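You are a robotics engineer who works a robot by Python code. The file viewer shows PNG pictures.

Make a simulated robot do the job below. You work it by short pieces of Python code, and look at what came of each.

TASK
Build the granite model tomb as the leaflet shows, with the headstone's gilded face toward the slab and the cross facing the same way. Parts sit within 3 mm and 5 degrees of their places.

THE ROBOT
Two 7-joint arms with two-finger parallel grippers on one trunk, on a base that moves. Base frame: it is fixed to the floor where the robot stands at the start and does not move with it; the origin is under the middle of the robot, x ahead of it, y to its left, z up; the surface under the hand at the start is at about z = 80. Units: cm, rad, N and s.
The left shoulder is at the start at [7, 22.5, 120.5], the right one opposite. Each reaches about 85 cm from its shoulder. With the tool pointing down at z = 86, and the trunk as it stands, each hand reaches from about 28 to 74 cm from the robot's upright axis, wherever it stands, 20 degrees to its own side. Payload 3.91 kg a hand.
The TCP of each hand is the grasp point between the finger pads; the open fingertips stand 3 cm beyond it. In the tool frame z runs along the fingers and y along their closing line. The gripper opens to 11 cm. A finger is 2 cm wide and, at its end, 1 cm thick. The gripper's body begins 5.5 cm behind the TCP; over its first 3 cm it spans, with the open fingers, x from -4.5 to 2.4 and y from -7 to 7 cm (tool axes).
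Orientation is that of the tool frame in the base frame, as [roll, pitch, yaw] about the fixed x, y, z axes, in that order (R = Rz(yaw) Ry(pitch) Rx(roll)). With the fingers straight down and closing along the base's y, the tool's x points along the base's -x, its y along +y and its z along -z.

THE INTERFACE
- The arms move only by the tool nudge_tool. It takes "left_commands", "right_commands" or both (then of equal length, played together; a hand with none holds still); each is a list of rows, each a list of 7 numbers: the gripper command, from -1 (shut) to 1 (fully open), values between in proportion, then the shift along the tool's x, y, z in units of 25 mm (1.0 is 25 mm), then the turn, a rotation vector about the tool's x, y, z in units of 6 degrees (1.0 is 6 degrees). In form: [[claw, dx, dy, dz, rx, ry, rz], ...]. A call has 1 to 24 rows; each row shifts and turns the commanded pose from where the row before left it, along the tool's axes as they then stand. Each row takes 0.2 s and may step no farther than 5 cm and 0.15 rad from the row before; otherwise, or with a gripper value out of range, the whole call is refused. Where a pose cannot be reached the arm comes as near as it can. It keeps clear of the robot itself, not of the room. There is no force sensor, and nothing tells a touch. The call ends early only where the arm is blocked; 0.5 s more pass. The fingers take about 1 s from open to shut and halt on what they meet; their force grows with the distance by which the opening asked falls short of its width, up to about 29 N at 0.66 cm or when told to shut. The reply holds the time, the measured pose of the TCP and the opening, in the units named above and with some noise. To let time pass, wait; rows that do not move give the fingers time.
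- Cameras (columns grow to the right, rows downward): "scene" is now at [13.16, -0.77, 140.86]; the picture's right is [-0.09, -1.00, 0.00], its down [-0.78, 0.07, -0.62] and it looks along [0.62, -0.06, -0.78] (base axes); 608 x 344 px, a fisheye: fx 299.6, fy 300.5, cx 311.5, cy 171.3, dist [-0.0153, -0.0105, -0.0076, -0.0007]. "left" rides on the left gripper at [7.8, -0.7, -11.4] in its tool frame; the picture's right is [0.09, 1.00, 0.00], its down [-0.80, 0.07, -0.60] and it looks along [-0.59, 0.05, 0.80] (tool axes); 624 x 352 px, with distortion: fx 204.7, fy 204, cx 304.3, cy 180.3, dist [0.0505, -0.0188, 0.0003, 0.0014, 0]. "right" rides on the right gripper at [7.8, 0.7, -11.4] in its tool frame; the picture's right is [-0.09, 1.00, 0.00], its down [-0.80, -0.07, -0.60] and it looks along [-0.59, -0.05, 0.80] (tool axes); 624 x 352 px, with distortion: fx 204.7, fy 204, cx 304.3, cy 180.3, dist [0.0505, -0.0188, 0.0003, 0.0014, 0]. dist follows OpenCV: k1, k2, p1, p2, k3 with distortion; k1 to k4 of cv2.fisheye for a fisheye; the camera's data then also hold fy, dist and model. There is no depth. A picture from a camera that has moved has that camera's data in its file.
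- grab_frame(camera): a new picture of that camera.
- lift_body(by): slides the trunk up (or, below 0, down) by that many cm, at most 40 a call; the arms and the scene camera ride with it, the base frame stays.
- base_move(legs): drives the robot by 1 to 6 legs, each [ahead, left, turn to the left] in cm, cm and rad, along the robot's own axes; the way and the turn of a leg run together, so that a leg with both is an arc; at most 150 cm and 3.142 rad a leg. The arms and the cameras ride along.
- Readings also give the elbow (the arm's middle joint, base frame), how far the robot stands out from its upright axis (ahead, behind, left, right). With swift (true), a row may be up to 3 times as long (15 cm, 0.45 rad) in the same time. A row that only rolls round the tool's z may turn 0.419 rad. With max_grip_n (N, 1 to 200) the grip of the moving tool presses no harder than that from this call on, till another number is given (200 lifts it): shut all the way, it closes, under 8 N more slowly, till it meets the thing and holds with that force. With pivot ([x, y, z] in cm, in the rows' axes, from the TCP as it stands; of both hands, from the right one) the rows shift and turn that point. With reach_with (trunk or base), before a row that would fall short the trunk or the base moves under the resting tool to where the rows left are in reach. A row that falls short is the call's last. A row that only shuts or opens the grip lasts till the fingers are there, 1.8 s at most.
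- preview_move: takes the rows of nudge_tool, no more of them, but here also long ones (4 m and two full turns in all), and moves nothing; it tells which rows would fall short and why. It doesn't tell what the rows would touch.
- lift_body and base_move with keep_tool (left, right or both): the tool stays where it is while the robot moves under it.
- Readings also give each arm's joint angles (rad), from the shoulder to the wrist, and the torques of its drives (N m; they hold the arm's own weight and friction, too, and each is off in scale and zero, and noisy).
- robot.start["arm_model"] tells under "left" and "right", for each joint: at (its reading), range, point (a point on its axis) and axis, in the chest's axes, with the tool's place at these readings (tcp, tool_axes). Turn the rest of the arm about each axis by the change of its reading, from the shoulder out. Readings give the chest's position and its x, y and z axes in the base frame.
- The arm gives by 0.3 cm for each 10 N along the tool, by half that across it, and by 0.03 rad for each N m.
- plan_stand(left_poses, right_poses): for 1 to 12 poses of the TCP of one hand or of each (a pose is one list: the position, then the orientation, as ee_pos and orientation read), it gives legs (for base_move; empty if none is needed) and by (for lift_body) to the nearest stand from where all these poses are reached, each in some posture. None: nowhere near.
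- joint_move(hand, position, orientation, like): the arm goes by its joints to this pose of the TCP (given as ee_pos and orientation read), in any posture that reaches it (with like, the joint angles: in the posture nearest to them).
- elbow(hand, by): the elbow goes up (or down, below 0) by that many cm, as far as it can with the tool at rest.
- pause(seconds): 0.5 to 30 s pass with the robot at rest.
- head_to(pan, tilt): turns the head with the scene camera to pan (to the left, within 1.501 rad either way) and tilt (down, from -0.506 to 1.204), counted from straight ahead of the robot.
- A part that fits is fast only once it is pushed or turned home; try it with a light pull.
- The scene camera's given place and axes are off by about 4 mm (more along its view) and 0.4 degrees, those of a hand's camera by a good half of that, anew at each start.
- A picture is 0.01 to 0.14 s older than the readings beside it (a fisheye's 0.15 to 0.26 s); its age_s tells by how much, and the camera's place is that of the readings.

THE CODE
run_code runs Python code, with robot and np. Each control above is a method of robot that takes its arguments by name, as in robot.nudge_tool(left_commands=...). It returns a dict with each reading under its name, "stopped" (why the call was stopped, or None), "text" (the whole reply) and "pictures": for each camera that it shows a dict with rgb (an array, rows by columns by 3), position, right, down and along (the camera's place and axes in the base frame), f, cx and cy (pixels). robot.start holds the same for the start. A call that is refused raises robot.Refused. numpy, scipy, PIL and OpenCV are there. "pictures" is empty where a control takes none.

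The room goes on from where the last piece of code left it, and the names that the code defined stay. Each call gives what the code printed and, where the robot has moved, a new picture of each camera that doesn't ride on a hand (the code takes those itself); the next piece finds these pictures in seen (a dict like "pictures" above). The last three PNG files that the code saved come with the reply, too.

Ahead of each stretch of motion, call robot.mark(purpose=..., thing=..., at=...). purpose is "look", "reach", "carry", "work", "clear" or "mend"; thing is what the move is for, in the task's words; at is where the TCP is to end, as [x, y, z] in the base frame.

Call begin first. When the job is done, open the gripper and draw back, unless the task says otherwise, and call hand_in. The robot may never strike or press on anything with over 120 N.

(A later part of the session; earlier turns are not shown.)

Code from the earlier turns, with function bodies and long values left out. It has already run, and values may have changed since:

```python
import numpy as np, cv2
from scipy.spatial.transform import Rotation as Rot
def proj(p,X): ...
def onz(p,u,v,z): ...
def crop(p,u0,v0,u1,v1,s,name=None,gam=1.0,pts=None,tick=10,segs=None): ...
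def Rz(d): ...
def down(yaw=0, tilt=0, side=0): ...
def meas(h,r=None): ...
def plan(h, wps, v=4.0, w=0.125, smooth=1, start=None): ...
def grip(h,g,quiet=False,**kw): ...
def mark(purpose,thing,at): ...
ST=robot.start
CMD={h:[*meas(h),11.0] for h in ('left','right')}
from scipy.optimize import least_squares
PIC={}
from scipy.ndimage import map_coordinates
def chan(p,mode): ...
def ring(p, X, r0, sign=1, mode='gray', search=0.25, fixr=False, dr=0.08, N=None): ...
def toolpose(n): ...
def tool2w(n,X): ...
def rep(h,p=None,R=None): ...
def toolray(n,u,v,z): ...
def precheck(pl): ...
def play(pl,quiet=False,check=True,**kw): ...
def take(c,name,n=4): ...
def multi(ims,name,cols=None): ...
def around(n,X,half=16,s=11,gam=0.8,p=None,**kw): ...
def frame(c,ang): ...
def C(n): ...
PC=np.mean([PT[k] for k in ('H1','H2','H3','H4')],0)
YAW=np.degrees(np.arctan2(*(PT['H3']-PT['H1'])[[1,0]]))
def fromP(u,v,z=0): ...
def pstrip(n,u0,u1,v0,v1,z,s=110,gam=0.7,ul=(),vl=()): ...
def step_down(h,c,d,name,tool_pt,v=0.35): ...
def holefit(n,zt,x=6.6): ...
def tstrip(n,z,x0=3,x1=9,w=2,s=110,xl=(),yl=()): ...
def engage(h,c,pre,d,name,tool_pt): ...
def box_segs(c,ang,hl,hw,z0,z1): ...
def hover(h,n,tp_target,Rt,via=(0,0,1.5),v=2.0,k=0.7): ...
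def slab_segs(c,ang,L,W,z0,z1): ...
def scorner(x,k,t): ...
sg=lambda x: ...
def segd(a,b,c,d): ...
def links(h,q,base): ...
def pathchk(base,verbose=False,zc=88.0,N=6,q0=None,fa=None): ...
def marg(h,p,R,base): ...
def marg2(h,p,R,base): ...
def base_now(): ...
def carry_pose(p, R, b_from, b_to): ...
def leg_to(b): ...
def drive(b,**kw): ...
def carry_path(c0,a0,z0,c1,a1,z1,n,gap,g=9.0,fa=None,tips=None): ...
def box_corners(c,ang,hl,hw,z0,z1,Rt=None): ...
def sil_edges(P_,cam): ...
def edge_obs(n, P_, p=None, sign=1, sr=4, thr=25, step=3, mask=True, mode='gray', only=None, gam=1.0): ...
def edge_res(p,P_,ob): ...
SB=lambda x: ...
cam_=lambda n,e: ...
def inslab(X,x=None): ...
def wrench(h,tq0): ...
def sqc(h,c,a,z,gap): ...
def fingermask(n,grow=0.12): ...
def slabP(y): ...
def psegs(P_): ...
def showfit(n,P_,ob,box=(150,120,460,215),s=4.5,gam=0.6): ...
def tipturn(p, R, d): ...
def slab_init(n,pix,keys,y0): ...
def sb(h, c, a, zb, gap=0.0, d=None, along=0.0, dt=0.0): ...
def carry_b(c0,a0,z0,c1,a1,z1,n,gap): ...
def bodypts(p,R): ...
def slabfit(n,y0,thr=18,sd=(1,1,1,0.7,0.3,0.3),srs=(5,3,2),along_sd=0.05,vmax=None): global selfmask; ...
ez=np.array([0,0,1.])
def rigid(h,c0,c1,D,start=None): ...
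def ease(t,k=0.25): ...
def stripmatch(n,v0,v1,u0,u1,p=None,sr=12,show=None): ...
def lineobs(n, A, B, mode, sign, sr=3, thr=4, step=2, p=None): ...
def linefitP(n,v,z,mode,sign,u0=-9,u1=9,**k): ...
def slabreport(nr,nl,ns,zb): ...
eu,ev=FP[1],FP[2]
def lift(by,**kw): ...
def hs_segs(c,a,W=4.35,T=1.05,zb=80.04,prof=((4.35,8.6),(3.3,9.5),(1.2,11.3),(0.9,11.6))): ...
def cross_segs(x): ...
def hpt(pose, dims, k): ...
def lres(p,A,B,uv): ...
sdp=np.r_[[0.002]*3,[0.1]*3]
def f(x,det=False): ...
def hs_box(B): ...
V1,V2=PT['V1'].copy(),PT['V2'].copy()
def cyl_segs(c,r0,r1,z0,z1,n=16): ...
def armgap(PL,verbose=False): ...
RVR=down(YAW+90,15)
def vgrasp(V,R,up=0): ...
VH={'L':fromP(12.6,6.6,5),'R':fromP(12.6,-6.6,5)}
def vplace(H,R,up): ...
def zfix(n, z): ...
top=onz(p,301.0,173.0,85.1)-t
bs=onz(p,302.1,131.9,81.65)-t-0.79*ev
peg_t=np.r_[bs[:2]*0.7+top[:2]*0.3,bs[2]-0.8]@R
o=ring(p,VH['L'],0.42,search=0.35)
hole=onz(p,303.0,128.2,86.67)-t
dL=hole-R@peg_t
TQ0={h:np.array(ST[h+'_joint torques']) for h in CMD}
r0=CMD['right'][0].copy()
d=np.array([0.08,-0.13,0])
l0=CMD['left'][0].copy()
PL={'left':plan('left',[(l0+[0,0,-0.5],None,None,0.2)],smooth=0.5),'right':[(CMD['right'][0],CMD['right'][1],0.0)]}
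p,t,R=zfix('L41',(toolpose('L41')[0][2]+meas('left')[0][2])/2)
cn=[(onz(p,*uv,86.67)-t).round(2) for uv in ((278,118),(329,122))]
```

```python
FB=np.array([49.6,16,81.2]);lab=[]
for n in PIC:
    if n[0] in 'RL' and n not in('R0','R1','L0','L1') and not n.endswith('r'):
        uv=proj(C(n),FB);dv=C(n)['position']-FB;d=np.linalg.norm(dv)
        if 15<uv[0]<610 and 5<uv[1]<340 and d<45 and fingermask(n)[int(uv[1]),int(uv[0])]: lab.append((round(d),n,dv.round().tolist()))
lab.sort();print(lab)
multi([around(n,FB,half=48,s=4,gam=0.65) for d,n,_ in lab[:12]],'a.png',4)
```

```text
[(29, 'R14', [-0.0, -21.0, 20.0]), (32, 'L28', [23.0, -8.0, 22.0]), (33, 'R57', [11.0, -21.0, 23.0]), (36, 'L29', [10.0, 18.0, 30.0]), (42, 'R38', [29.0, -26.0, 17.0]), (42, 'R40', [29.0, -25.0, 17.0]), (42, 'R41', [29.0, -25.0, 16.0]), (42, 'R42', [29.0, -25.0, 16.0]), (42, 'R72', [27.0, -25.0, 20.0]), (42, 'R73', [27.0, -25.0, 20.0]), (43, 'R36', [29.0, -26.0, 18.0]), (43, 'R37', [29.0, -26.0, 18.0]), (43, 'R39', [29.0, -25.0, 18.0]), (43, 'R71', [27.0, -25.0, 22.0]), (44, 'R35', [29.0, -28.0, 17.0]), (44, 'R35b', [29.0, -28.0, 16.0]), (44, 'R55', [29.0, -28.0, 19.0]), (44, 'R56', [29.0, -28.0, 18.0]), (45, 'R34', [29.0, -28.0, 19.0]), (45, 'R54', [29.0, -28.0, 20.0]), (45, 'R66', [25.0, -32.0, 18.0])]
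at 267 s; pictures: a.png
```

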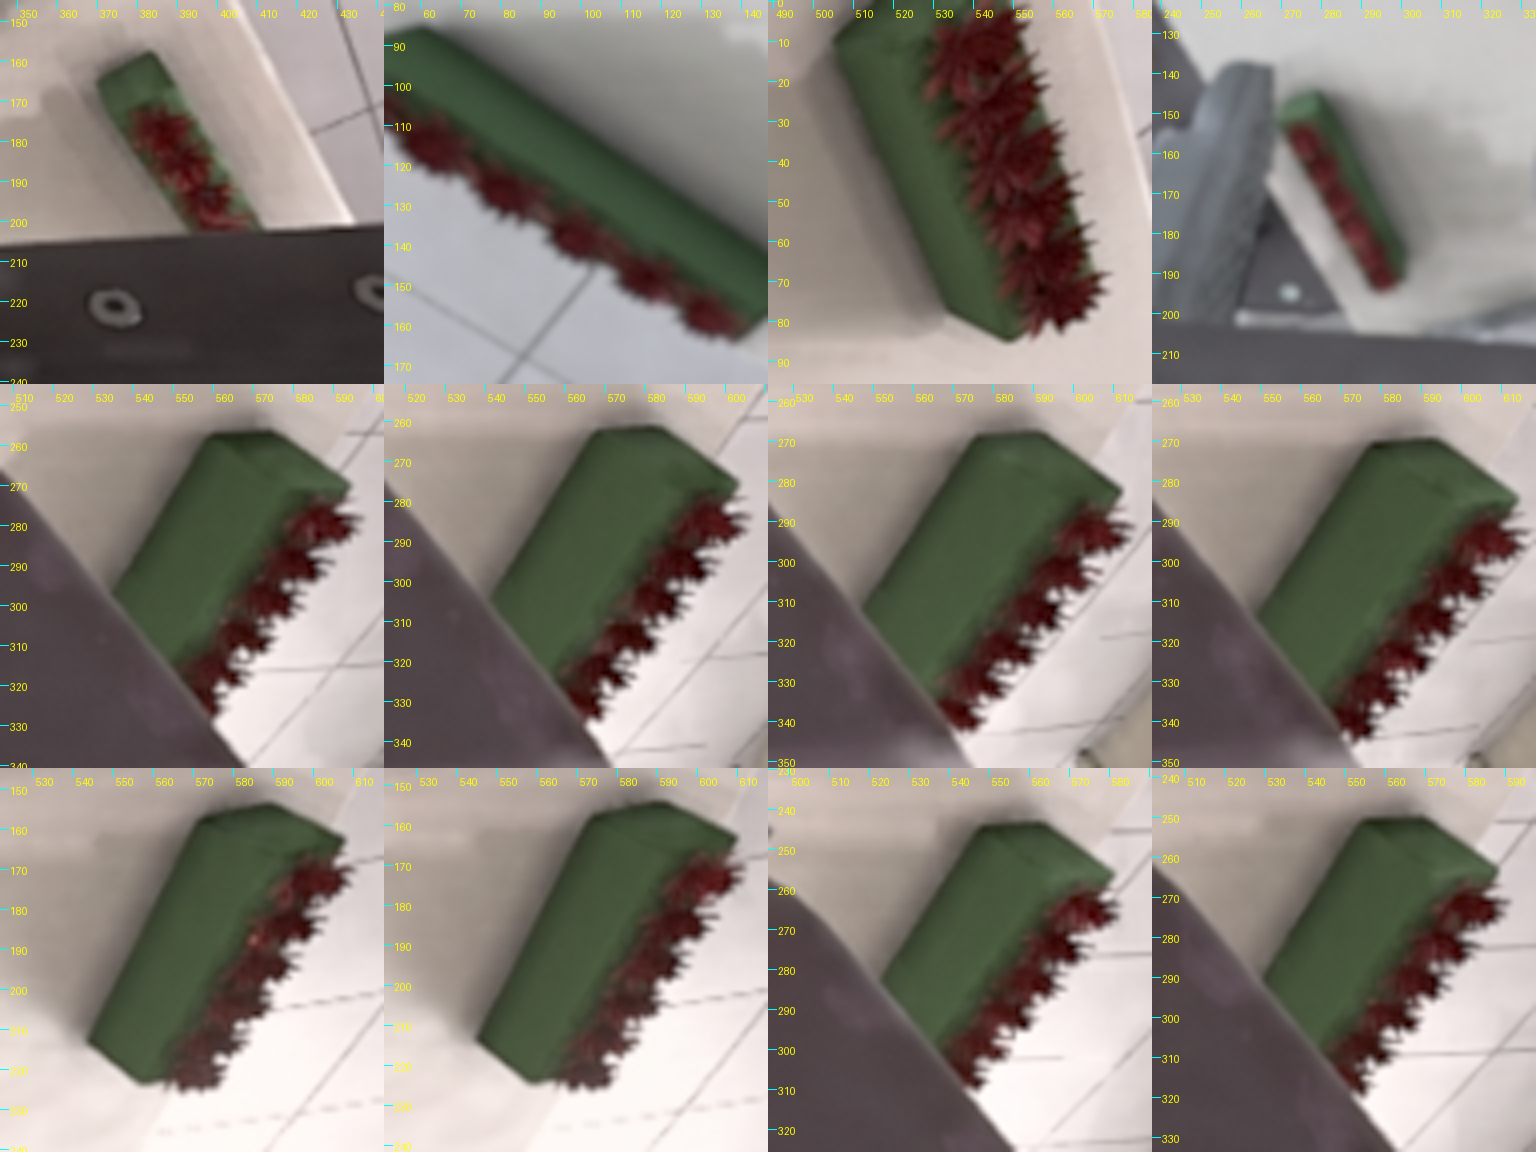

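```python
def bc(x,k):
    O,ex,ey=frame([x[0],x[1],80.04],x[2]);return O+k[0]*x[4]/2*ex+k[1]*x[3]/2*ey+k[2]*x[5]*ez
BO=[('R14',(1,-1,0),(372.3,164)),('R14',(-1,-1,0),(386,157)),('R72',(1,-1,0),(571,157.7)),('R72',(-1,-1,0),(588,154)),('R72',(-1,-1,1),(606.5,162.3)),('R72',(1,1,0),(541.8,213.3)),('R72',(1,1,1),(555,223.8)),
    ('R57',(1,-1,0),(505,10.5)),('R57',(1,1,0),(533,77.5)),('R57',(1,1,1),(549.3,85)),('L28',(1,1,0),(59.5,85.5)),('L29',(1,1,0),(279.5,144)),('L29',(1,-1,0),(301.7,185)),('R38',(1,-1,0),(559,257)),('R38',(-1,-1,0),(575,256)),('R38',(-1,-1,1),(594.5,270))]
ns=sorted({b[0] for b in BO})
def f(x):
    E=x[6:].reshape(-1,6);cm={n:cam_(n,E[i]) for i,n in enumerate(ns)}
    return np.r_[np.concatenate([(proj(cm[n],bc(x,k))-uv)/0.6 for n,k,uv in BO]),(E/sdp).ravel()]
o=least_squares(f,np.r_[49.6,16,2,9.6,1.9,2.2,np.zeros(6*len(ns))],loss='soft_l1',x_scale='jac');BD=o.x[:6];print(BD.round(2),np.sqrt(np.diag(np.linalg.inv(o.jac.T@o.jac)))[:6].round(2),f(o.x)[:32].round(1))
bsg=lambda x:box_segs(x[:2],x[2],x[4]/2,x[3]/2,80.04,80.04+x[5])
multi([around(n,FB,half=48,s=4,gam=0.65,segs=bsg(BD)) for n in ('R14','L28','R57','R72')],'a.png',4)
ims=[pstrip(n,-15.5,-9.5,-9,9,5.4,s=45,ul=(-13.7,-11.6),vl=(-4.9,5.05),gam=0.5) for n in ('S34','S35','S36','S40')]
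multi(ims,'b.png',2)
```

```text
[49.3  15.89  1.51  9.48  1.82  2.01] [0.08 0.07 0.36 0.08 0.05 0.05] [-0.8  0.9  0.  -0.3 -1.2 -0.2  0.  -0.4  0.2  1.2  0.3 -0.5  0.9 -0.1
  0.1 -1.3  1.   0.6 -1.8  0.4 -0.   0.3  0.1 -0.7 -1.6  0.3 -0.   0.2
 -0.   0.3 -0.2 -0.2]
at 267 s; pictures: a.png, b.png
```

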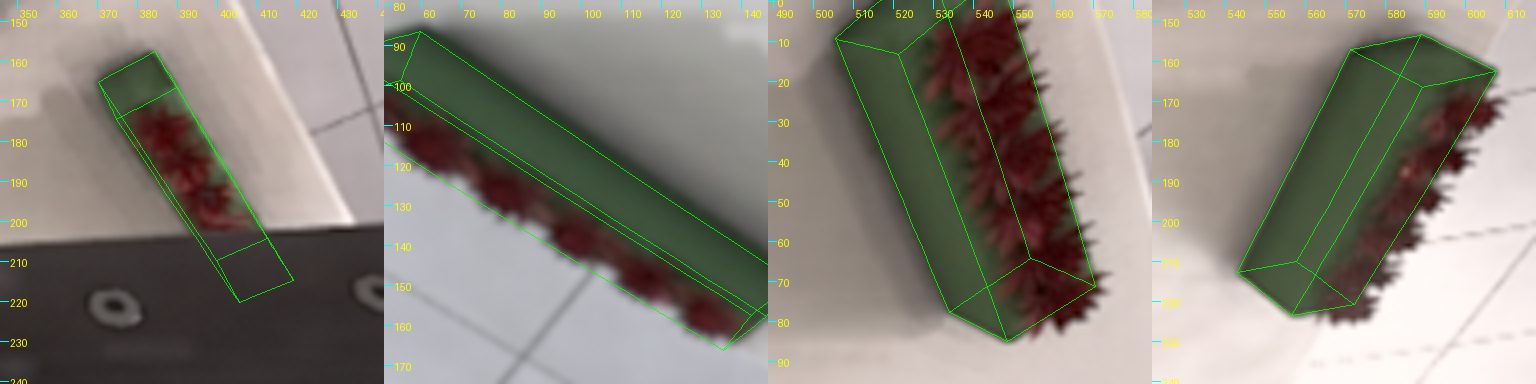

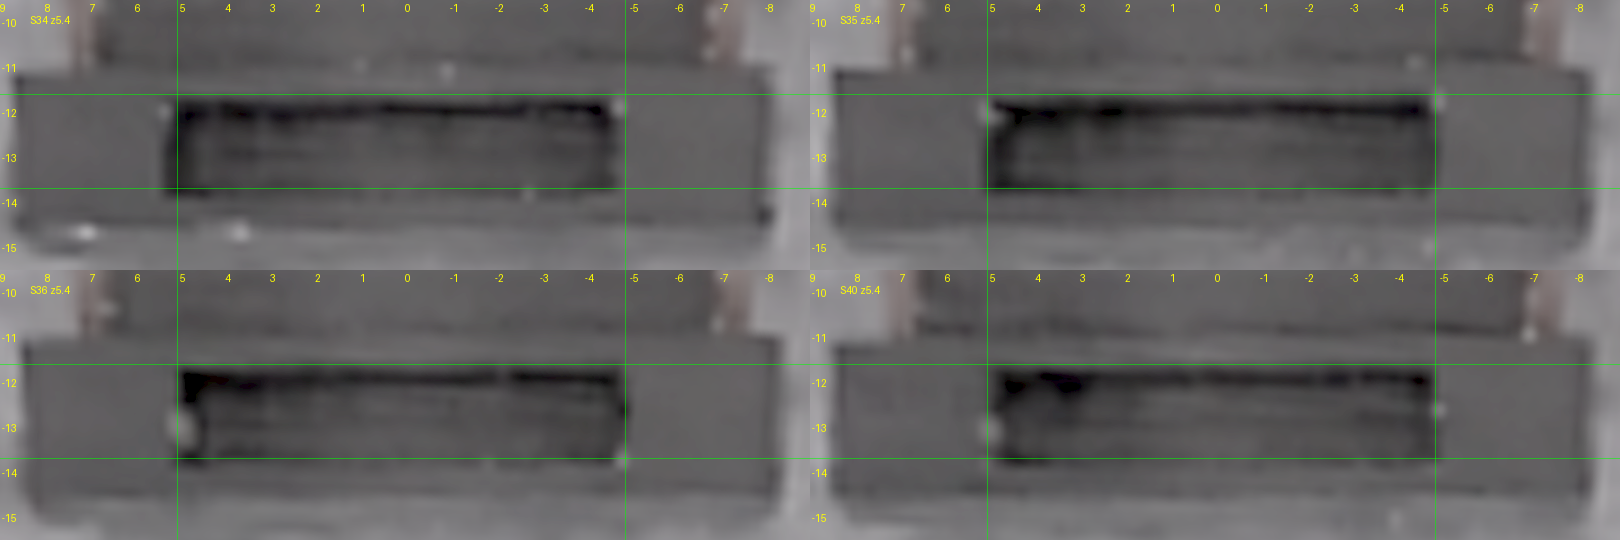

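```python
l0,Rl,_=CMD['left'];r0=CMD['right'][0].copy()
tgR=vplace(VH['R'],RVR,1.9);RB=down(BD[2]-90);hb=np.r_[BD[:2],87.7]
PL={'left':plan('left',[(l0+1.0*ev+3.2*ez,None,3.8,1.5),(l0+4*ev-3*eu+5*ez,None,3.8,3),([56,14,92],RB,3.6,3.8),(hb+[0.5,0,1.6],RB,3.6,3),(hb,RB,3.6,1.2)],start=(l0,Rl,3.8)),
    'right':plan('right',[(r0+[0,0,1.7],None,None,0.8),(r0+[1,0.5,6.5],None,None,3),([73,-19,95],None,None,3.8),(tgR+[-0.4,-2.0,1.5],None,None,3),(tgR,RVR,None,1.2)])}
t=precheck(PL);print({h:len(PL[h]) for h in PL},t,min(armgap(PL)))
if t is None:
    mark('clear','vase',l0+1.0*ev+3.2*ez)
    grip('left',3.8,quiet=True);take('left','L42')
    mark('carry','vase',tgR-[0,0,1.8])
    play(PL);take('left','L43');take('right','R93');take('scene','S41');rep('left',hb,RB);rep('right',tgR,RVR)
    multi([crop(C('R93'),265,85,345,195,7,gam=0.6,tick=5,pts=[VH['R']]),crop(C('L43'),255,50,355,190,5.5,gam=0.6,tick=10,segs=bsg(BD)),crop(C('S41'),235,140,325,215,7,gam=0.6,tick=5)],'a.png')
```

```text
{'left': 16, 'right': 16} None (36, 26)
t=271.9 chest [24.97, -9.52, 127.26]
 left p=[49.45 16.06 87.59] err=[ 0.15  0.17 -0.11] rerr=[-0.23  0.08  0.1 ] open=3.60 q=[1.53, 1.18, -2.14, 2.36, -1.12, -0.43, 1.04] tq=[7.3, 1.0, 5.8, 3.8, 0.1, -0.1, 0.3]
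 right p=[ 79.48 -11.17  92.06] err=[ 0.11 -0.11 -0.11] rerr=[0.01 0.03 0.02] open=2.39 q=[1.59, 0.39, -1.92, 1.37, -1.0, 0.22, 1.06] tq=[17.8, 0.9, 8.6, -0.8, 0.3, 0.1, 0.1]
left true [49.46 15.98 87.74] err-cmd [0.16 0.09 0.04] [-0.16  0.01  0.04] | to target [0.16 0.09 0.04] [-0.16  0.01  0.04]
right true [ 79.36 -11.08  92.01] err-cmd [-0.01 -0.02 -0.16] [0.06 0.06 0.14] | to target [-0.01 -0.02 -0.16] [0.06 0.06 0.14]
at 272 s; pictures: scene, a.png
```

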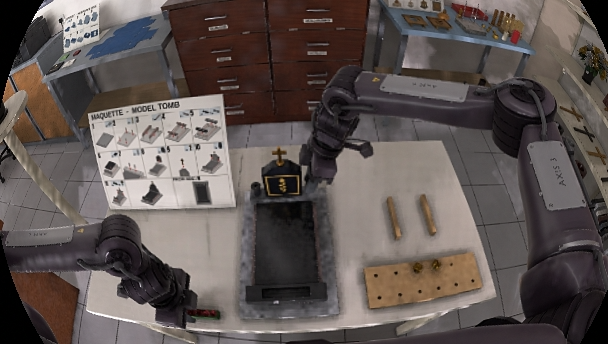

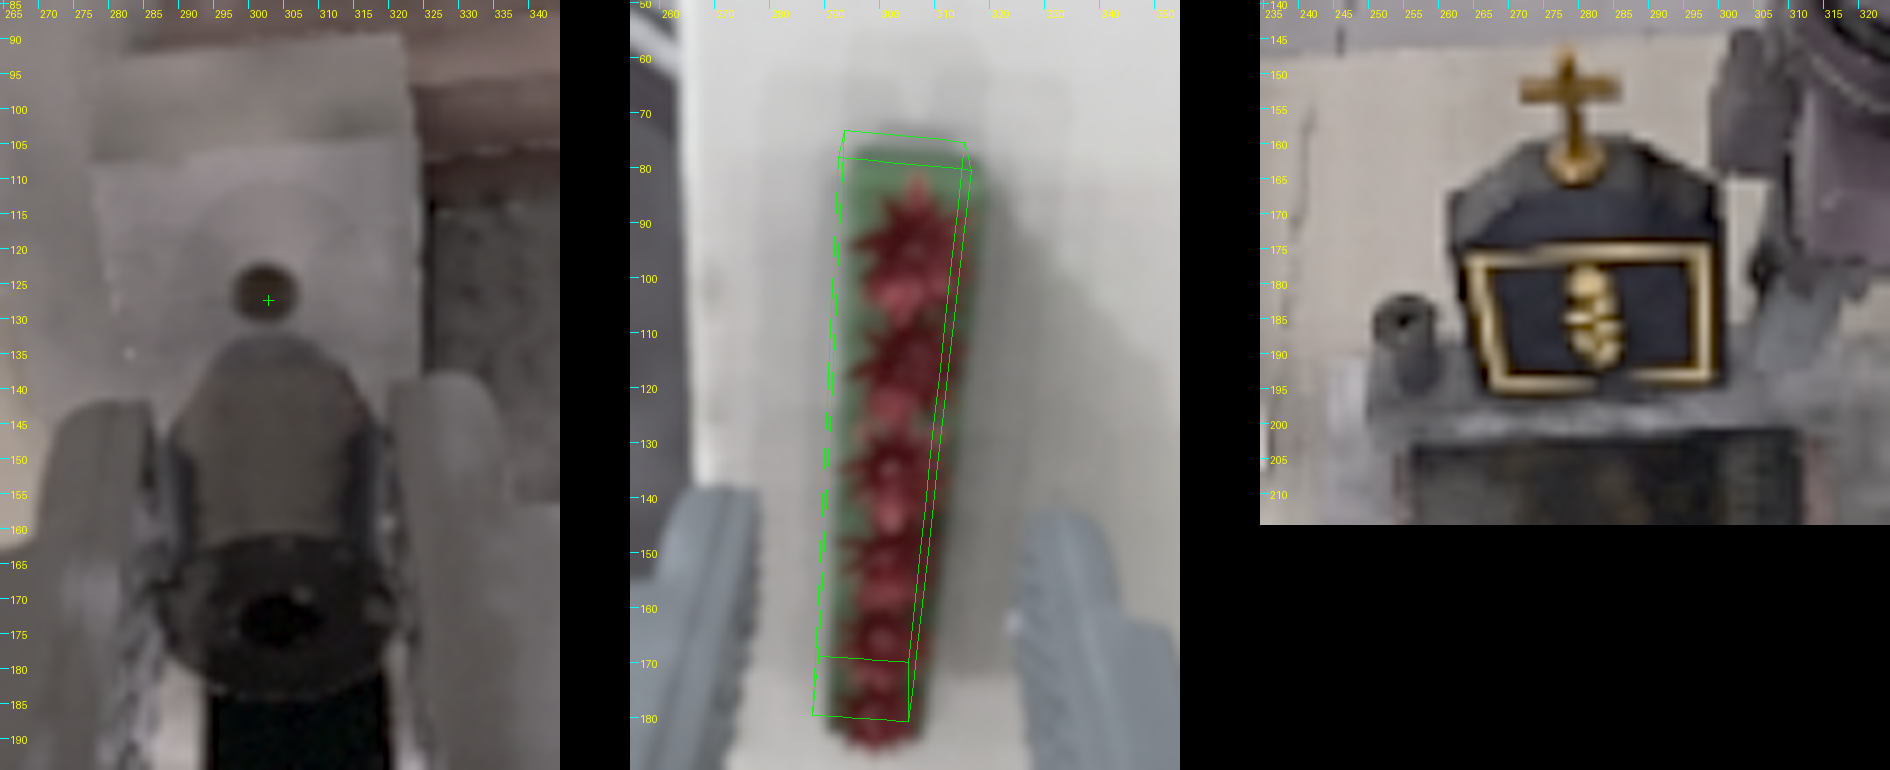

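```python
for n in ('R91','R92','R93'): print(n,toolpose(n)[0].round(2),PIC[n]['tp'],PIC[n]['cmd'][0].round(2))
p,t,R=zfix('R92',85.36);top=onz(p,304.5,173.3,85.1)-t;bs=onz(p,303.3,131.9,81.65)-t+0.79*ev;print('pickup: top',top.round(2),'base',bs.round(2),'dead reckoning',(V2-(toolpose('R92')[0]+PIC['R92']['tp'])/2).round(2))
peg_t=np.r_[bs[:2]*0.7+top[:2]*0.3,bs[2]-0.8]@R
p,t,R=zfix('R93',92.04);o=ring(p,VH['R'],0.42,search=0.35);hole=o[1]-t;print('hole',hole.round(2),o[2],'peg',(R@peg_t).round(2),'dead reckoning',(VH['R']-(toolpose('R93')[0]+PIC['R93']['tp'])/2).round(2))
dR=hole-R@peg_t;print(dR.round(2))
multi([crop(C('L43'),280,65,330,115,12,gam=0.7,tick=5),crop(C('L43'),275,145,325,195,12,gam=0.7,tick=5)],'a.png')
for uv in ((291.5,79.5),(319,82),(290.5,180),(308.5,181)): print(toolray('L43',*uv,5.6).round(2))
```

```text
R91 [ 58.68 -30.83  85.2 ] [ 58.69 -30.81  85.38] [ 58.72 -30.82  85.45]
R92 [ 58.69 -30.89  85.42] [ 58.68 -30.84  85.43] [ 58.72 -30.82  85.45]
R93 [ 79.36 -11.08  92.01] [ 79.48 -11.17  92.06] [ 79.37 -11.06  92.17]
pickup: top [-0.02  0.4  -0.26] base [-0.07  0.38 -3.71] dead reckoning [ 0.02  0.54 -0.32]
hole [ 0.03  0.32 -5.37] 0.4109360207366899 peg [-0.06  0.39 -4.51] dead reckoning [-0.06  0.46 -5.37]
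[ 0.09 -0.07 -0.86]
[ 4.59 -1.13  5.6 ]
[4.6  0.93 5.6 ]
[-4.76 -0.78  5.6 ]
[-4.74  1.07  5.6 ]
at 272 s; pictures: a.png
```

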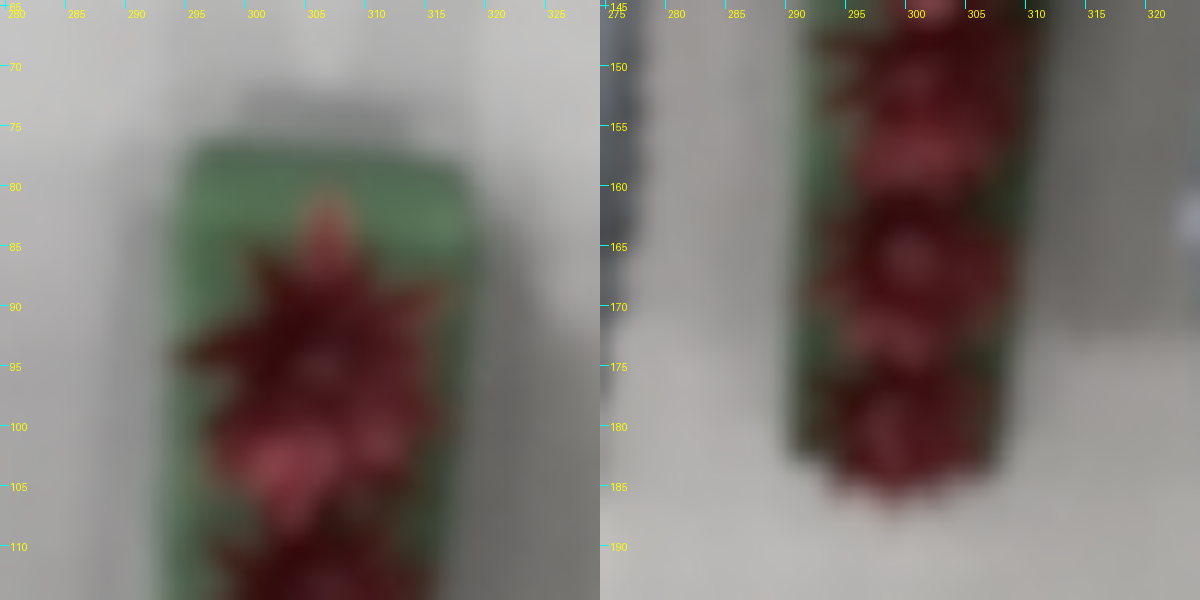

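```python
TQ0={h:np.array(ST[h+'_joint torques']) for h in CMD}
l0,Rl,_=CMD['left'];r0=CMD['right'][0].copy();d=np.array([0.07,-0.07,0])
PL={'right':plan('right',[(r0+d+[0,0,-0.5],None,None,0.25),(r0+d+[0,0,-1.28],None,None,0.3)],smooth=0.5),'left':plan('left',[(l0+Rl@[-0.3,0.04,0]+[0,0,-3.36],Rl@Rz(-0.8),3.0,0.8)])}
play(PL);take('left','L44');take('right','R94');rep('left');rep('right');print(wrench('right',TQ0['right']))
multi([crop(C('R94'),270,95,335,190,9,gam=0.6,tick=5),crop(C('L44'),260,60,350,215,5.5,gam=0.6,tick=10)],'a.png')
```

```text
t=274.2 chest [24.98, -9.52, 127.26]
 right p=[ 79.62 -11.18  90.86] err=[ 0.18 -0.05 -0.03] rerr=[0.01 0.03 0.02] open=2.39 q=[1.57, 0.38, -1.93, 1.34, -0.99, 0.21, 1.04] tq=[17.9, 1.4, 8.3, -1.3, 0.3, -0.0, 0.1]
 left p=[49.54 15.51 84.2 ] err=[ 0.2  -0.08 -0.14] rerr=[-0.16 -0.27  0.05] open=3.06 q=[1.43, 1.12, -2.16, 2.28, -1.02, -0.49, 1.0] tq=[7.0, 0.9, 6.0, 4.3, 0.0, -0.2, 0.4]
left true [49.51 15.44 84.33] err-cmd [ 0.17 -0.15 -0.01] [-0.3  -0.14  0.05]
right true [ 79.41 -11.03  90.73] err-cmd [-0.04  0.1  -0.16] [0.15 0.11 0.11]
[ 0.6 -0.4 -0.3]
at 274 s; pictures: scene, a.png
```

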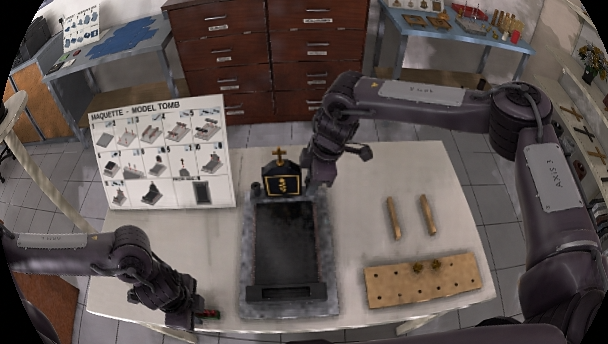

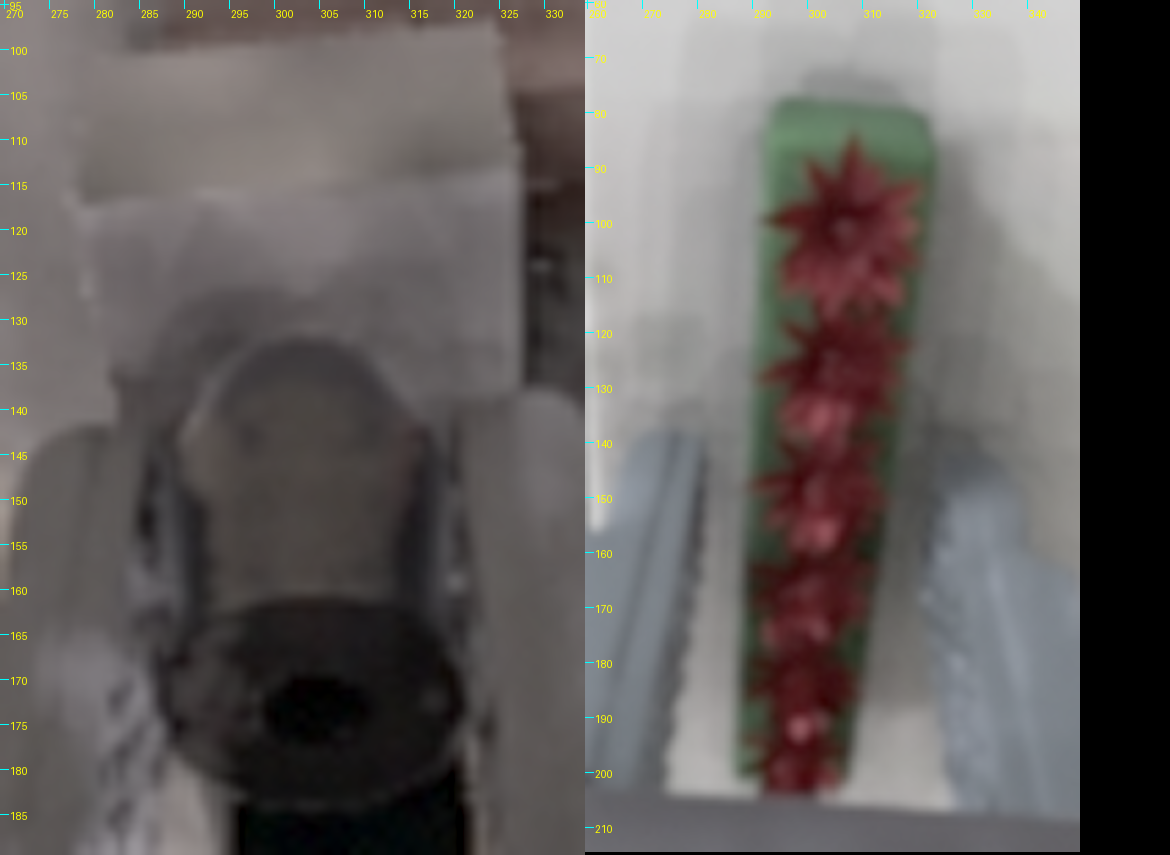

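```python
r0=CMD['right'][0].copy()
PL={'right':plan('right',[(r0+[0,0,-0.57],None,None,0.2)],smooth=0.5),'left':[(CMD['left'][0],CMD['left'][1],0.0)]}
play(PL);take('left','L45');take('right','R95');rep('left');rep('right');print(wrench('right',TQ0['right']))
multi([crop(C('R95'),270,95,335,190,9,gam=0.6,tick=5),crop(C('L45'),260,60,350,215,5.5,gam=0.6,tick=10)],'a.png')
BQ={'b1':np.array([58.87,-35.33,83.8]),'b2':np.array([59.04,-40.33,83.8])}
ims=[]
for k in BQ:
    lab=[]
    for n in PIC:
        if n[0] in 'RL' and n not in('R0','R1','L0','L1') and not n.endswith('r'):
            uv=proj(C(n),BQ[k]);dv=C(n)['position']-BQ[k];d=np.linalg.norm(dv)
            if 15<uv[0]<610 and 10<uv[1]<340 and d<34 and fingermask(n)[int(uv[1]),int(uv[0])]: lab.append((round(np.degrees(np.arcsin(dv[2]/d))),n,round(d)))
    lab.sort();print(k,lab)
    ims+=[around(n,BQ[k]-[0,0,0.7],half=32,s=6,gam=0.7,segs=cyl_segs(BQ[k],0.35,1.1,81.65,83.8)) for e,n,d in lab[:4]]
multi(ims,'b.png',4)
```

```text
t=275.6 chest [24.96, -9.54, 127.26]
 right p=[ 79.49 -11.04  90.37] err=[0.05 0.09 0.05] rerr=[ 0.07 -0.09 -0.02] open=2.39 q=[1.56, 0.38, -1.93, 1.34, -0.98, 0.21, 1.04] tq=[15.6, 1.3, 7.6, -0.5, 0.1, 0.0, 0.1]
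 left p=[49.51 15.46 84.22] err=[ 0.17 -0.13 -0.12] rerr=[ 0.12 -0.14  0.1 ] open=1.90 q=[1.43, 1.12, -2.16, 2.28, -1.02, -0.5, 1.01] tq=[6.1, 0.7, 5.2, 3.6, -0.1, -0.1, 0.4]
left true [49.47 15.42 84.37] err-cmd [ 0.13 -0.17  0.03] [ 0.13 -0.19  0.02]
right true [ 79.4  -11.13  90.3 ] err-cmd [-0.04 -0.   -0.02] [ 0.07 -0.08  0.09]
[-0.3  0.  -3.8]
b1 [(24, 'R31', 31), (29, 'R30', 33), (31, 'L22', 28), (31, 'L23', 27), (32, 'R29', 34), (33, 'L24', 27), (35, 'L36', 25), (52, 'R4', 18), (52, 'R5', 18), (54, 'R10', 17), (58, 'R3', 21), (60, 'R91', 12), (61, 'R92', 12), (62, 'R16', 23), (68, 'R90', 15), (74, 'R2', 30), (75, 'R58', 21), (75, 'R59', 13), (77, 'R60', 12)]
b2 [(29, 'L23', 28), (30, 'L22', 29), (31, 'L24', 29), (53, 'R10', 18), (54, 'R13', 17), (55, 'R79', 22), (63, 'R63', 13), (64, 'R16', 22), (65, 'R64', 15), (66, 'R62', 14), (67, 'R59', 14), (67, 'R60', 13), (80, 'R58', 21)]
at 276 s; pictures: scene, a.png, b.png
```

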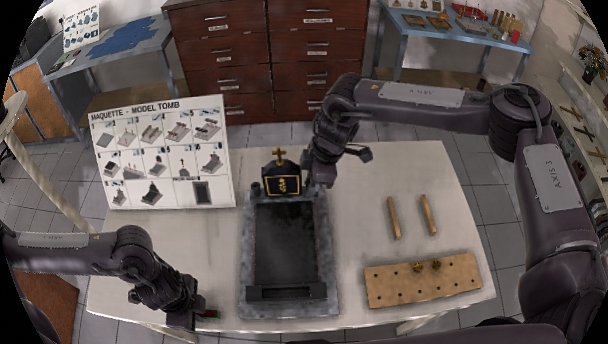

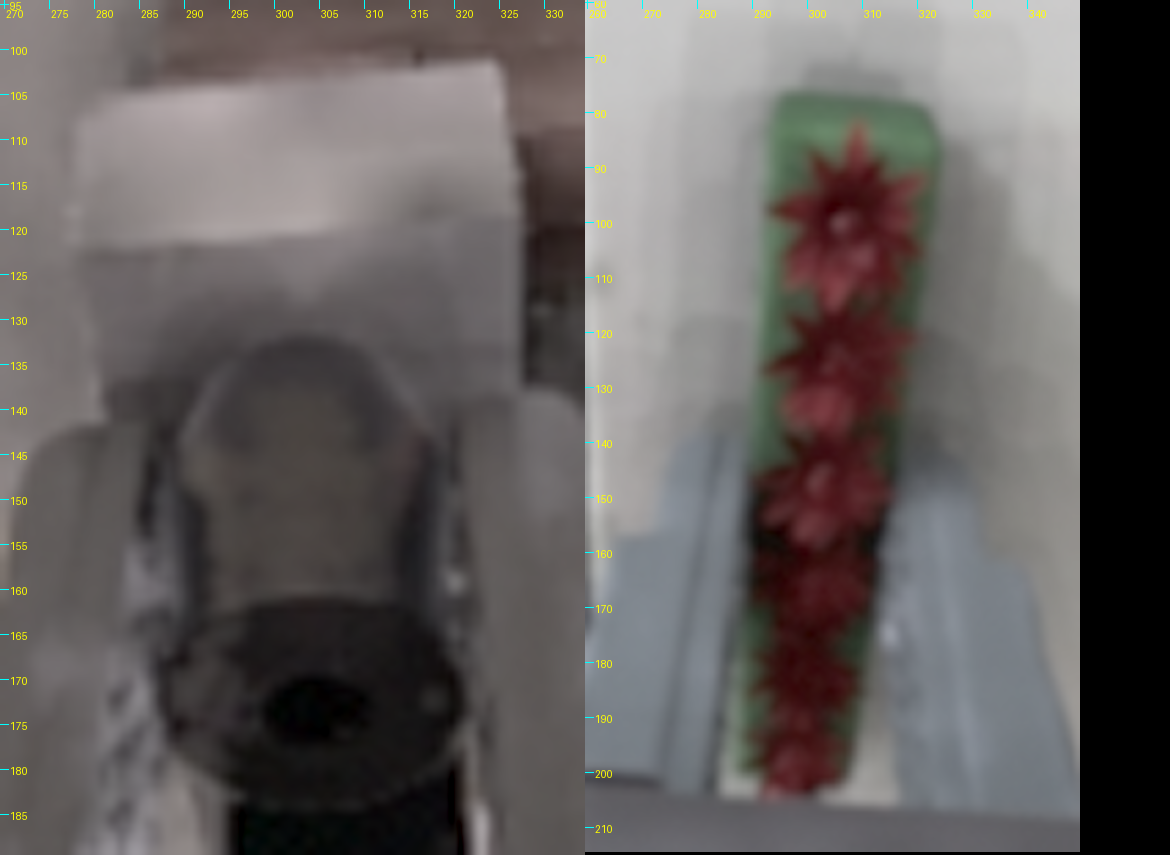

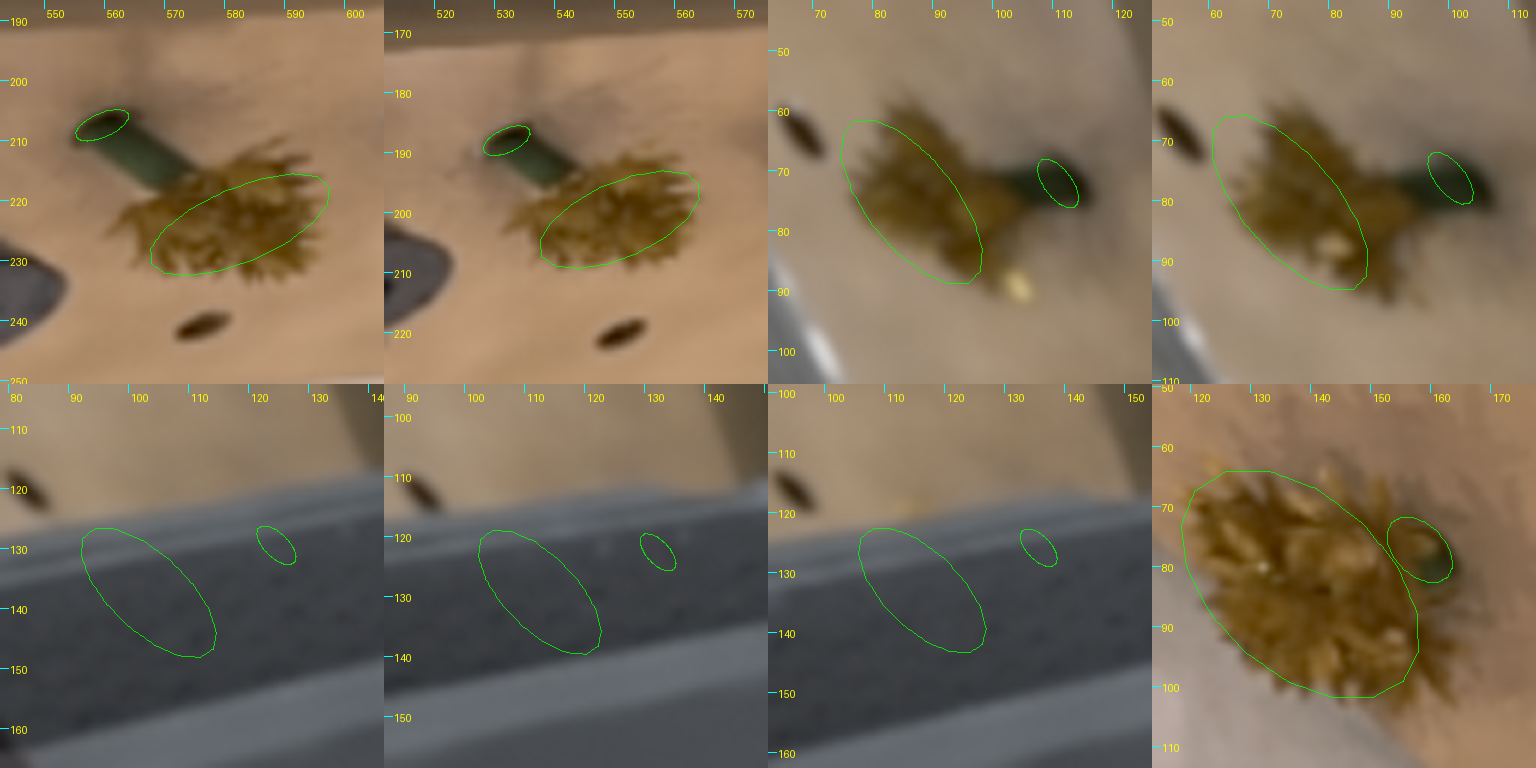

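```python
cs=[toolray('L45',*uv,2.24) for uv in ((292.8,85),(324,88.5),(287,200),(307.5,201))]+[toolray('L45',*uv,4.24) for uv in ((295,75.8),(321,78.5))];print(np.round(cs,2))
bx=np.mean(cs[:4],0);l0,Rl,_=CMD['left'];r0,Rr,_=CMD['right']
def bgrasp(B,R,up=0): return np.r_[B[:2],83.45+up]-R@[0,0,1.75]
RT=down(YAW-90);tgL=fromP(-12.66,0.07,5.4+0.8+4.24)-RT@[bx[0],0,0];hq=bgrasp(BQ['b2'],RVR,3.6)
PL={'right':plan('right',[(r0-1.0*ev+3.2*ez,None,3.8,1.5),(r0-4.5*ev-2*eu+4.5*ez,None,3.8,3),(hq+[2,3,3.5],RVR,4.0,3.8),(hq+[0,0,1.5],RVR,4.0,3),(hq,RVR,4.0,1.2)],start=(r0,Rr,3.8)),
    'left':plan('left',[(l0+[0,0,2],None,None,1.2),(l0+[1.2,-2.5,8.0],RT,None,2.5),(tgL+[-0.3,2,0.9],RT,None,2.5),(tgL,RT,None,1.0)])}
t=precheck(PL);print({h:len(PL[h]) for h in PL},t,min(armgap(PL)))
if t is None:
    mark('clear','vase',r0-1.0*ev+3.2*ez)
    grip('right',3.8,quiet=True);take('right','R96')
    mark('carry','flower bed',tgL-[0,0,1.9])
    play(PL);take('left','L46');take('right','R97');take('scene','S42');rep('left',tgL,RT);rep('right',hq,RVR)
    CAV=box_segs(fromP(-12.66,0.07),YAW,1.07,4.98,PC[2]+5.4,PC[2]+5.4)
    multi([crop(C('L46'),260,20,350,215,5,gam=0.5,tick=10,segs=CAV),crop(C('L46'),260,20,350,215,5,gam=0.5,tick=10),crop(C('R97'),265,85,345,195,7,gam=0.7,tick=5,pts=[BQ['b2']-[0,0,0.35],BQ['b2']-[0,0,2.15]])],'a.png')
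    crop(C('S42'),235,140,345,320,5,'b.png',gam=0.6,tick=10)
```

```text
[[ 4.93 -0.91  2.24]
 [ 4.89  1.01  2.24]
 [-4.51 -0.93  2.24]
 [-4.48  0.89  2.24]
 [ 5.09 -0.86  4.24]
 [ 5.08  0.93  4.24]]
{'right': 16, 'left': 16} None (37, 29)
t=280.8 chest [24.95, -10.0, 126.81]
 right p=[ 59.22 -40.88  88.62] err=[ 0.16 -0.1  -0.12] rerr=[ 0.12  0.04 -0.04] open=3.97 q=[1.67, 1.57, -2.14, 2.09, -1.03, 0.01, 0.49] tq=[5.5, -0.5, 6.9, 1.4, 0.2, 0.1, 0.1]
 left p=[53.95 -5.18 92.1 ] err=[ 0.06 -0.07 -0.01] rerr=[ 0.06  0.04 -0.03] open=1.90 q=[1.63, 0.27, -1.94, 2.13, -1.24, -0.13, 1.79] tq=[11.7, 0.4, 7.9, 1.8, 0.1, -0.2, 0.4]
left true [54.04 -5.19 92.1 ] err-cmd [ 0.15 -0.08 -0.01] [-0.04 -0.04 -0.04] | to target [ 0.15 -0.08 -0.01] [-0.04 -0.04 -0.04]
right true [ 59.19 -40.85  88.65] err-cmd [ 0.13 -0.07 -0.09] [ 0.31 -0.01  0.06] | to target [ 0.13 -0.07 -0.09] [ 0.31 -0.01  0.06]
at 281 s; pictures: scene, a.png, b.png
```

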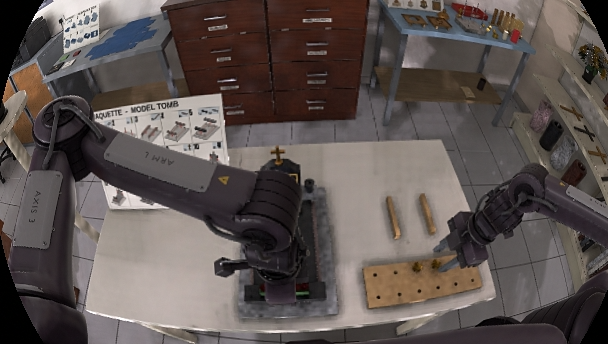

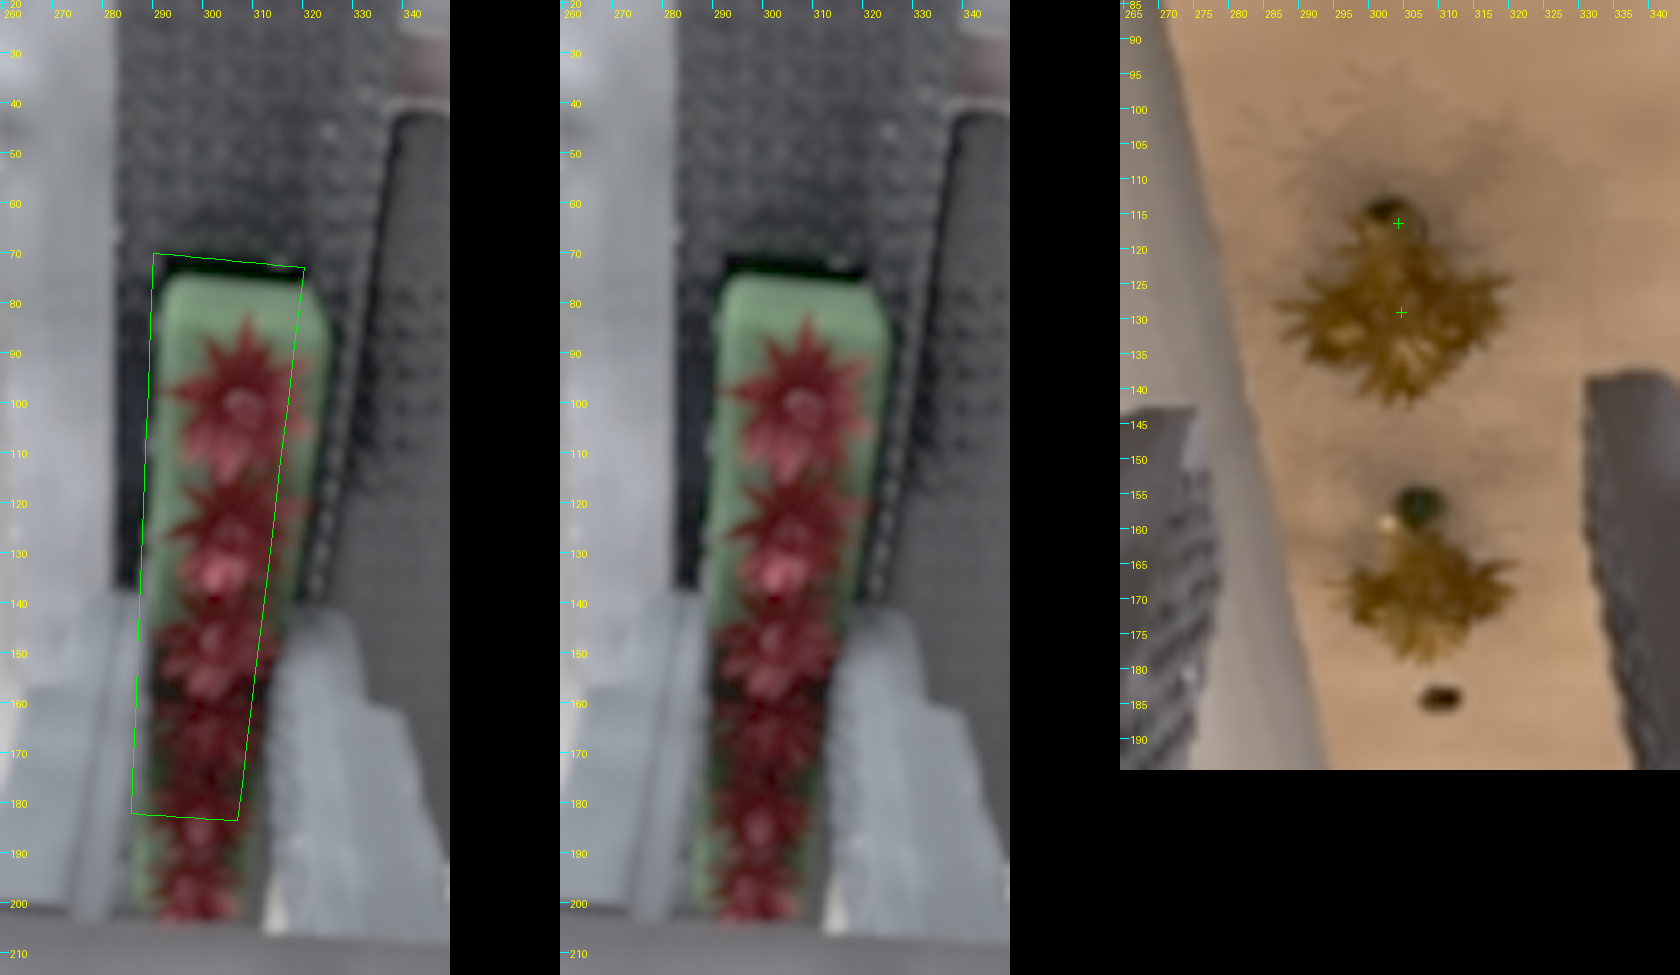

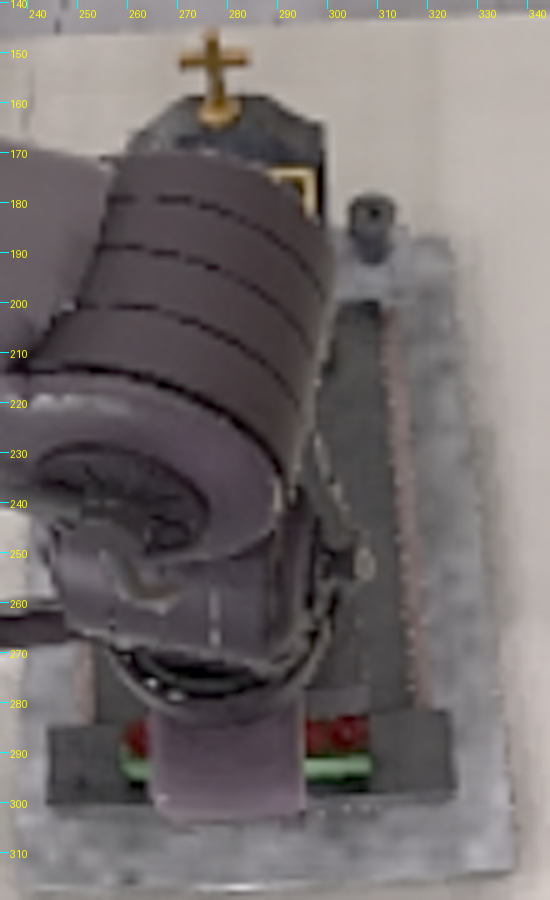

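```python
im=crop(C('L46'),275,55,345,105,18,gam=0.38,tick=5);im.save('a.png')
print(linefitP.__name__)
ob=lineobs('L46',fromP(-14.46,8,5.4),fromP(-14.46,1.0,5.4),'gray',-1,sr=4,thr=20);Q=np.array([toolray('L46',*o[1],5.03) for o in ob]);k=np.polyfit(Q[:,0],Q[:,1],1);print(len(Q),k.round(3),Q[[0,-1]].round(2))
p,t,R=zfix('R97',88.63);print('bouquet base',(onz(p,302.8,116.0,81.65)-t).round(2),'head',(onz(p,303.7,129,83.45)-t).round(2),'wanted',(R@[0,0,1.75]).round(2))
```

```text
linefitP
60 [-0.01 -1.74] [[ 8.24 -1.83  5.03]
 [ 1.24 -1.76  5.03]]
bouquet base [-0.01  0.45 -6.98] head [-0.06  0.47 -5.18] wanted [-0.02  0.46 -1.69]
at 281 s; pictures: a.png
```

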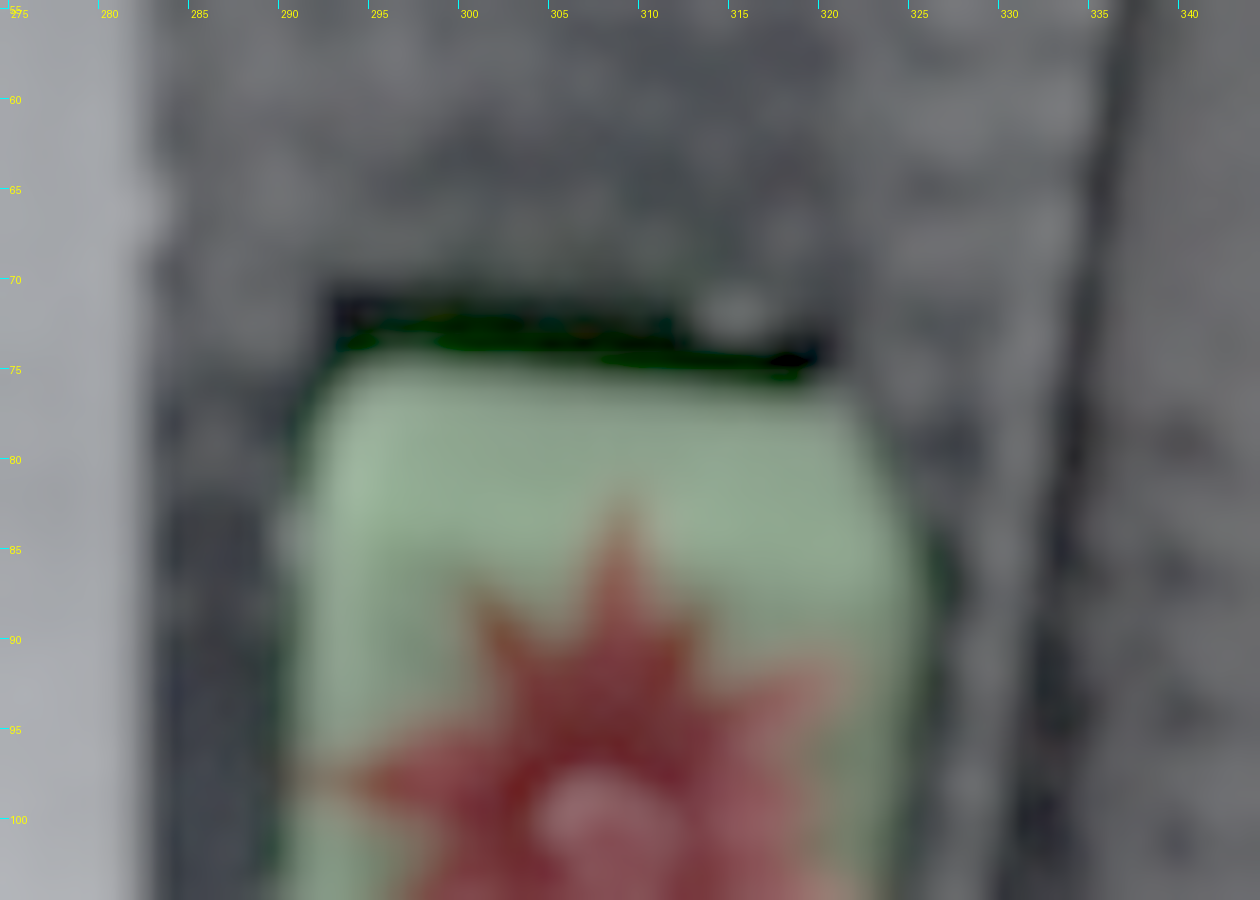

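```python
for uv in ((292.3,70.3),(321.0,73.0)): print('cav',toolray('L46',*uv,5.03).round(2))
for uv in ((294.0,74.5),(321.2,76.9)): print('bed',toolray('L46',*uv,4.24).round(2))
def tline(n,y,z,xs,mode,sign,sr=3,thr=8):
    g=chan(C(n),mode) if mode!='grn' else (lambda a:a[...,1]-(a[...,0]+a[...,2])/2)(PIC[n]['rgb'].astype(np.float32));out=[]
    for x in xs:
        uv=proj(C(n),tool2w(n,[x,y,z]));o=np.arange(-sr-2,sr+2.01,0.25);pr=np.mean([map_coordinates(g,[np.full(len(o),uv[1]+j),uv[0]+o],order=1) for j in (-1,0,1)],0)
        d=sign*np.gradient(pr);i=8+d[8:-8].argmax()
        if sign*(pr[i+8]-pr[i-8])<thr: continue
        w=np.clip(d[i-6:i+7]-0.4*d[i],0,None);out.append(toolray(n,uv[0]+(w@o[i-6:i+7])/w.sum(),uv[1],z))
    Q=np.array(out);o=least_squares(lambda k:(Q[:,1]-k[0]-k[1]*Q[:,0])/0.02,[y,0],loss='cauchy').x;return len(Q),round(o[0],3),round(np.degrees(o[1]),2)
xs=np.r_[np.linspace(1.8,4.6,12),np.linspace(-4.2,-2.2,8)]
print('bed L45',tline('L45',-0.95,2.24,xs,'gray',-1),tline('L45',0.95,2.24,xs,'gray',1))
print('trough outer',tline('L46',-1.78,5.03,np.linspace(1,8.2,30),'gray',-1),'inner',tline('L46',1.8,5.03,np.linspace(1,7,30),'gray',-1,sr=2,thr=3))
print('tool yaw vs plate',Rot.from_matrix(toolpose('L46')[1]@RT.T).as_rotvec(degrees=True).round(2))
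```

```text
cav [ 5.29 -1.08  5.03]
cav [5.29 0.95 5.03]
bed [ 5.17 -0.93  4.24]
bed [5.18 0.93 4.24]
bed L45 (20, np.float64(-0.867), np.float64(-0.25)) (20, np.float64(0.984), np.float64(0.67))
trough outer (30, np.float64(-1.743), np.float64(-0.57)) inner (27, np.float64(1.924), np.float64(-0.98))
tool yaw vs plate [-0.04 -0.04 -0.04]
at 281 s; pictures: none, as the robot has not moved
```

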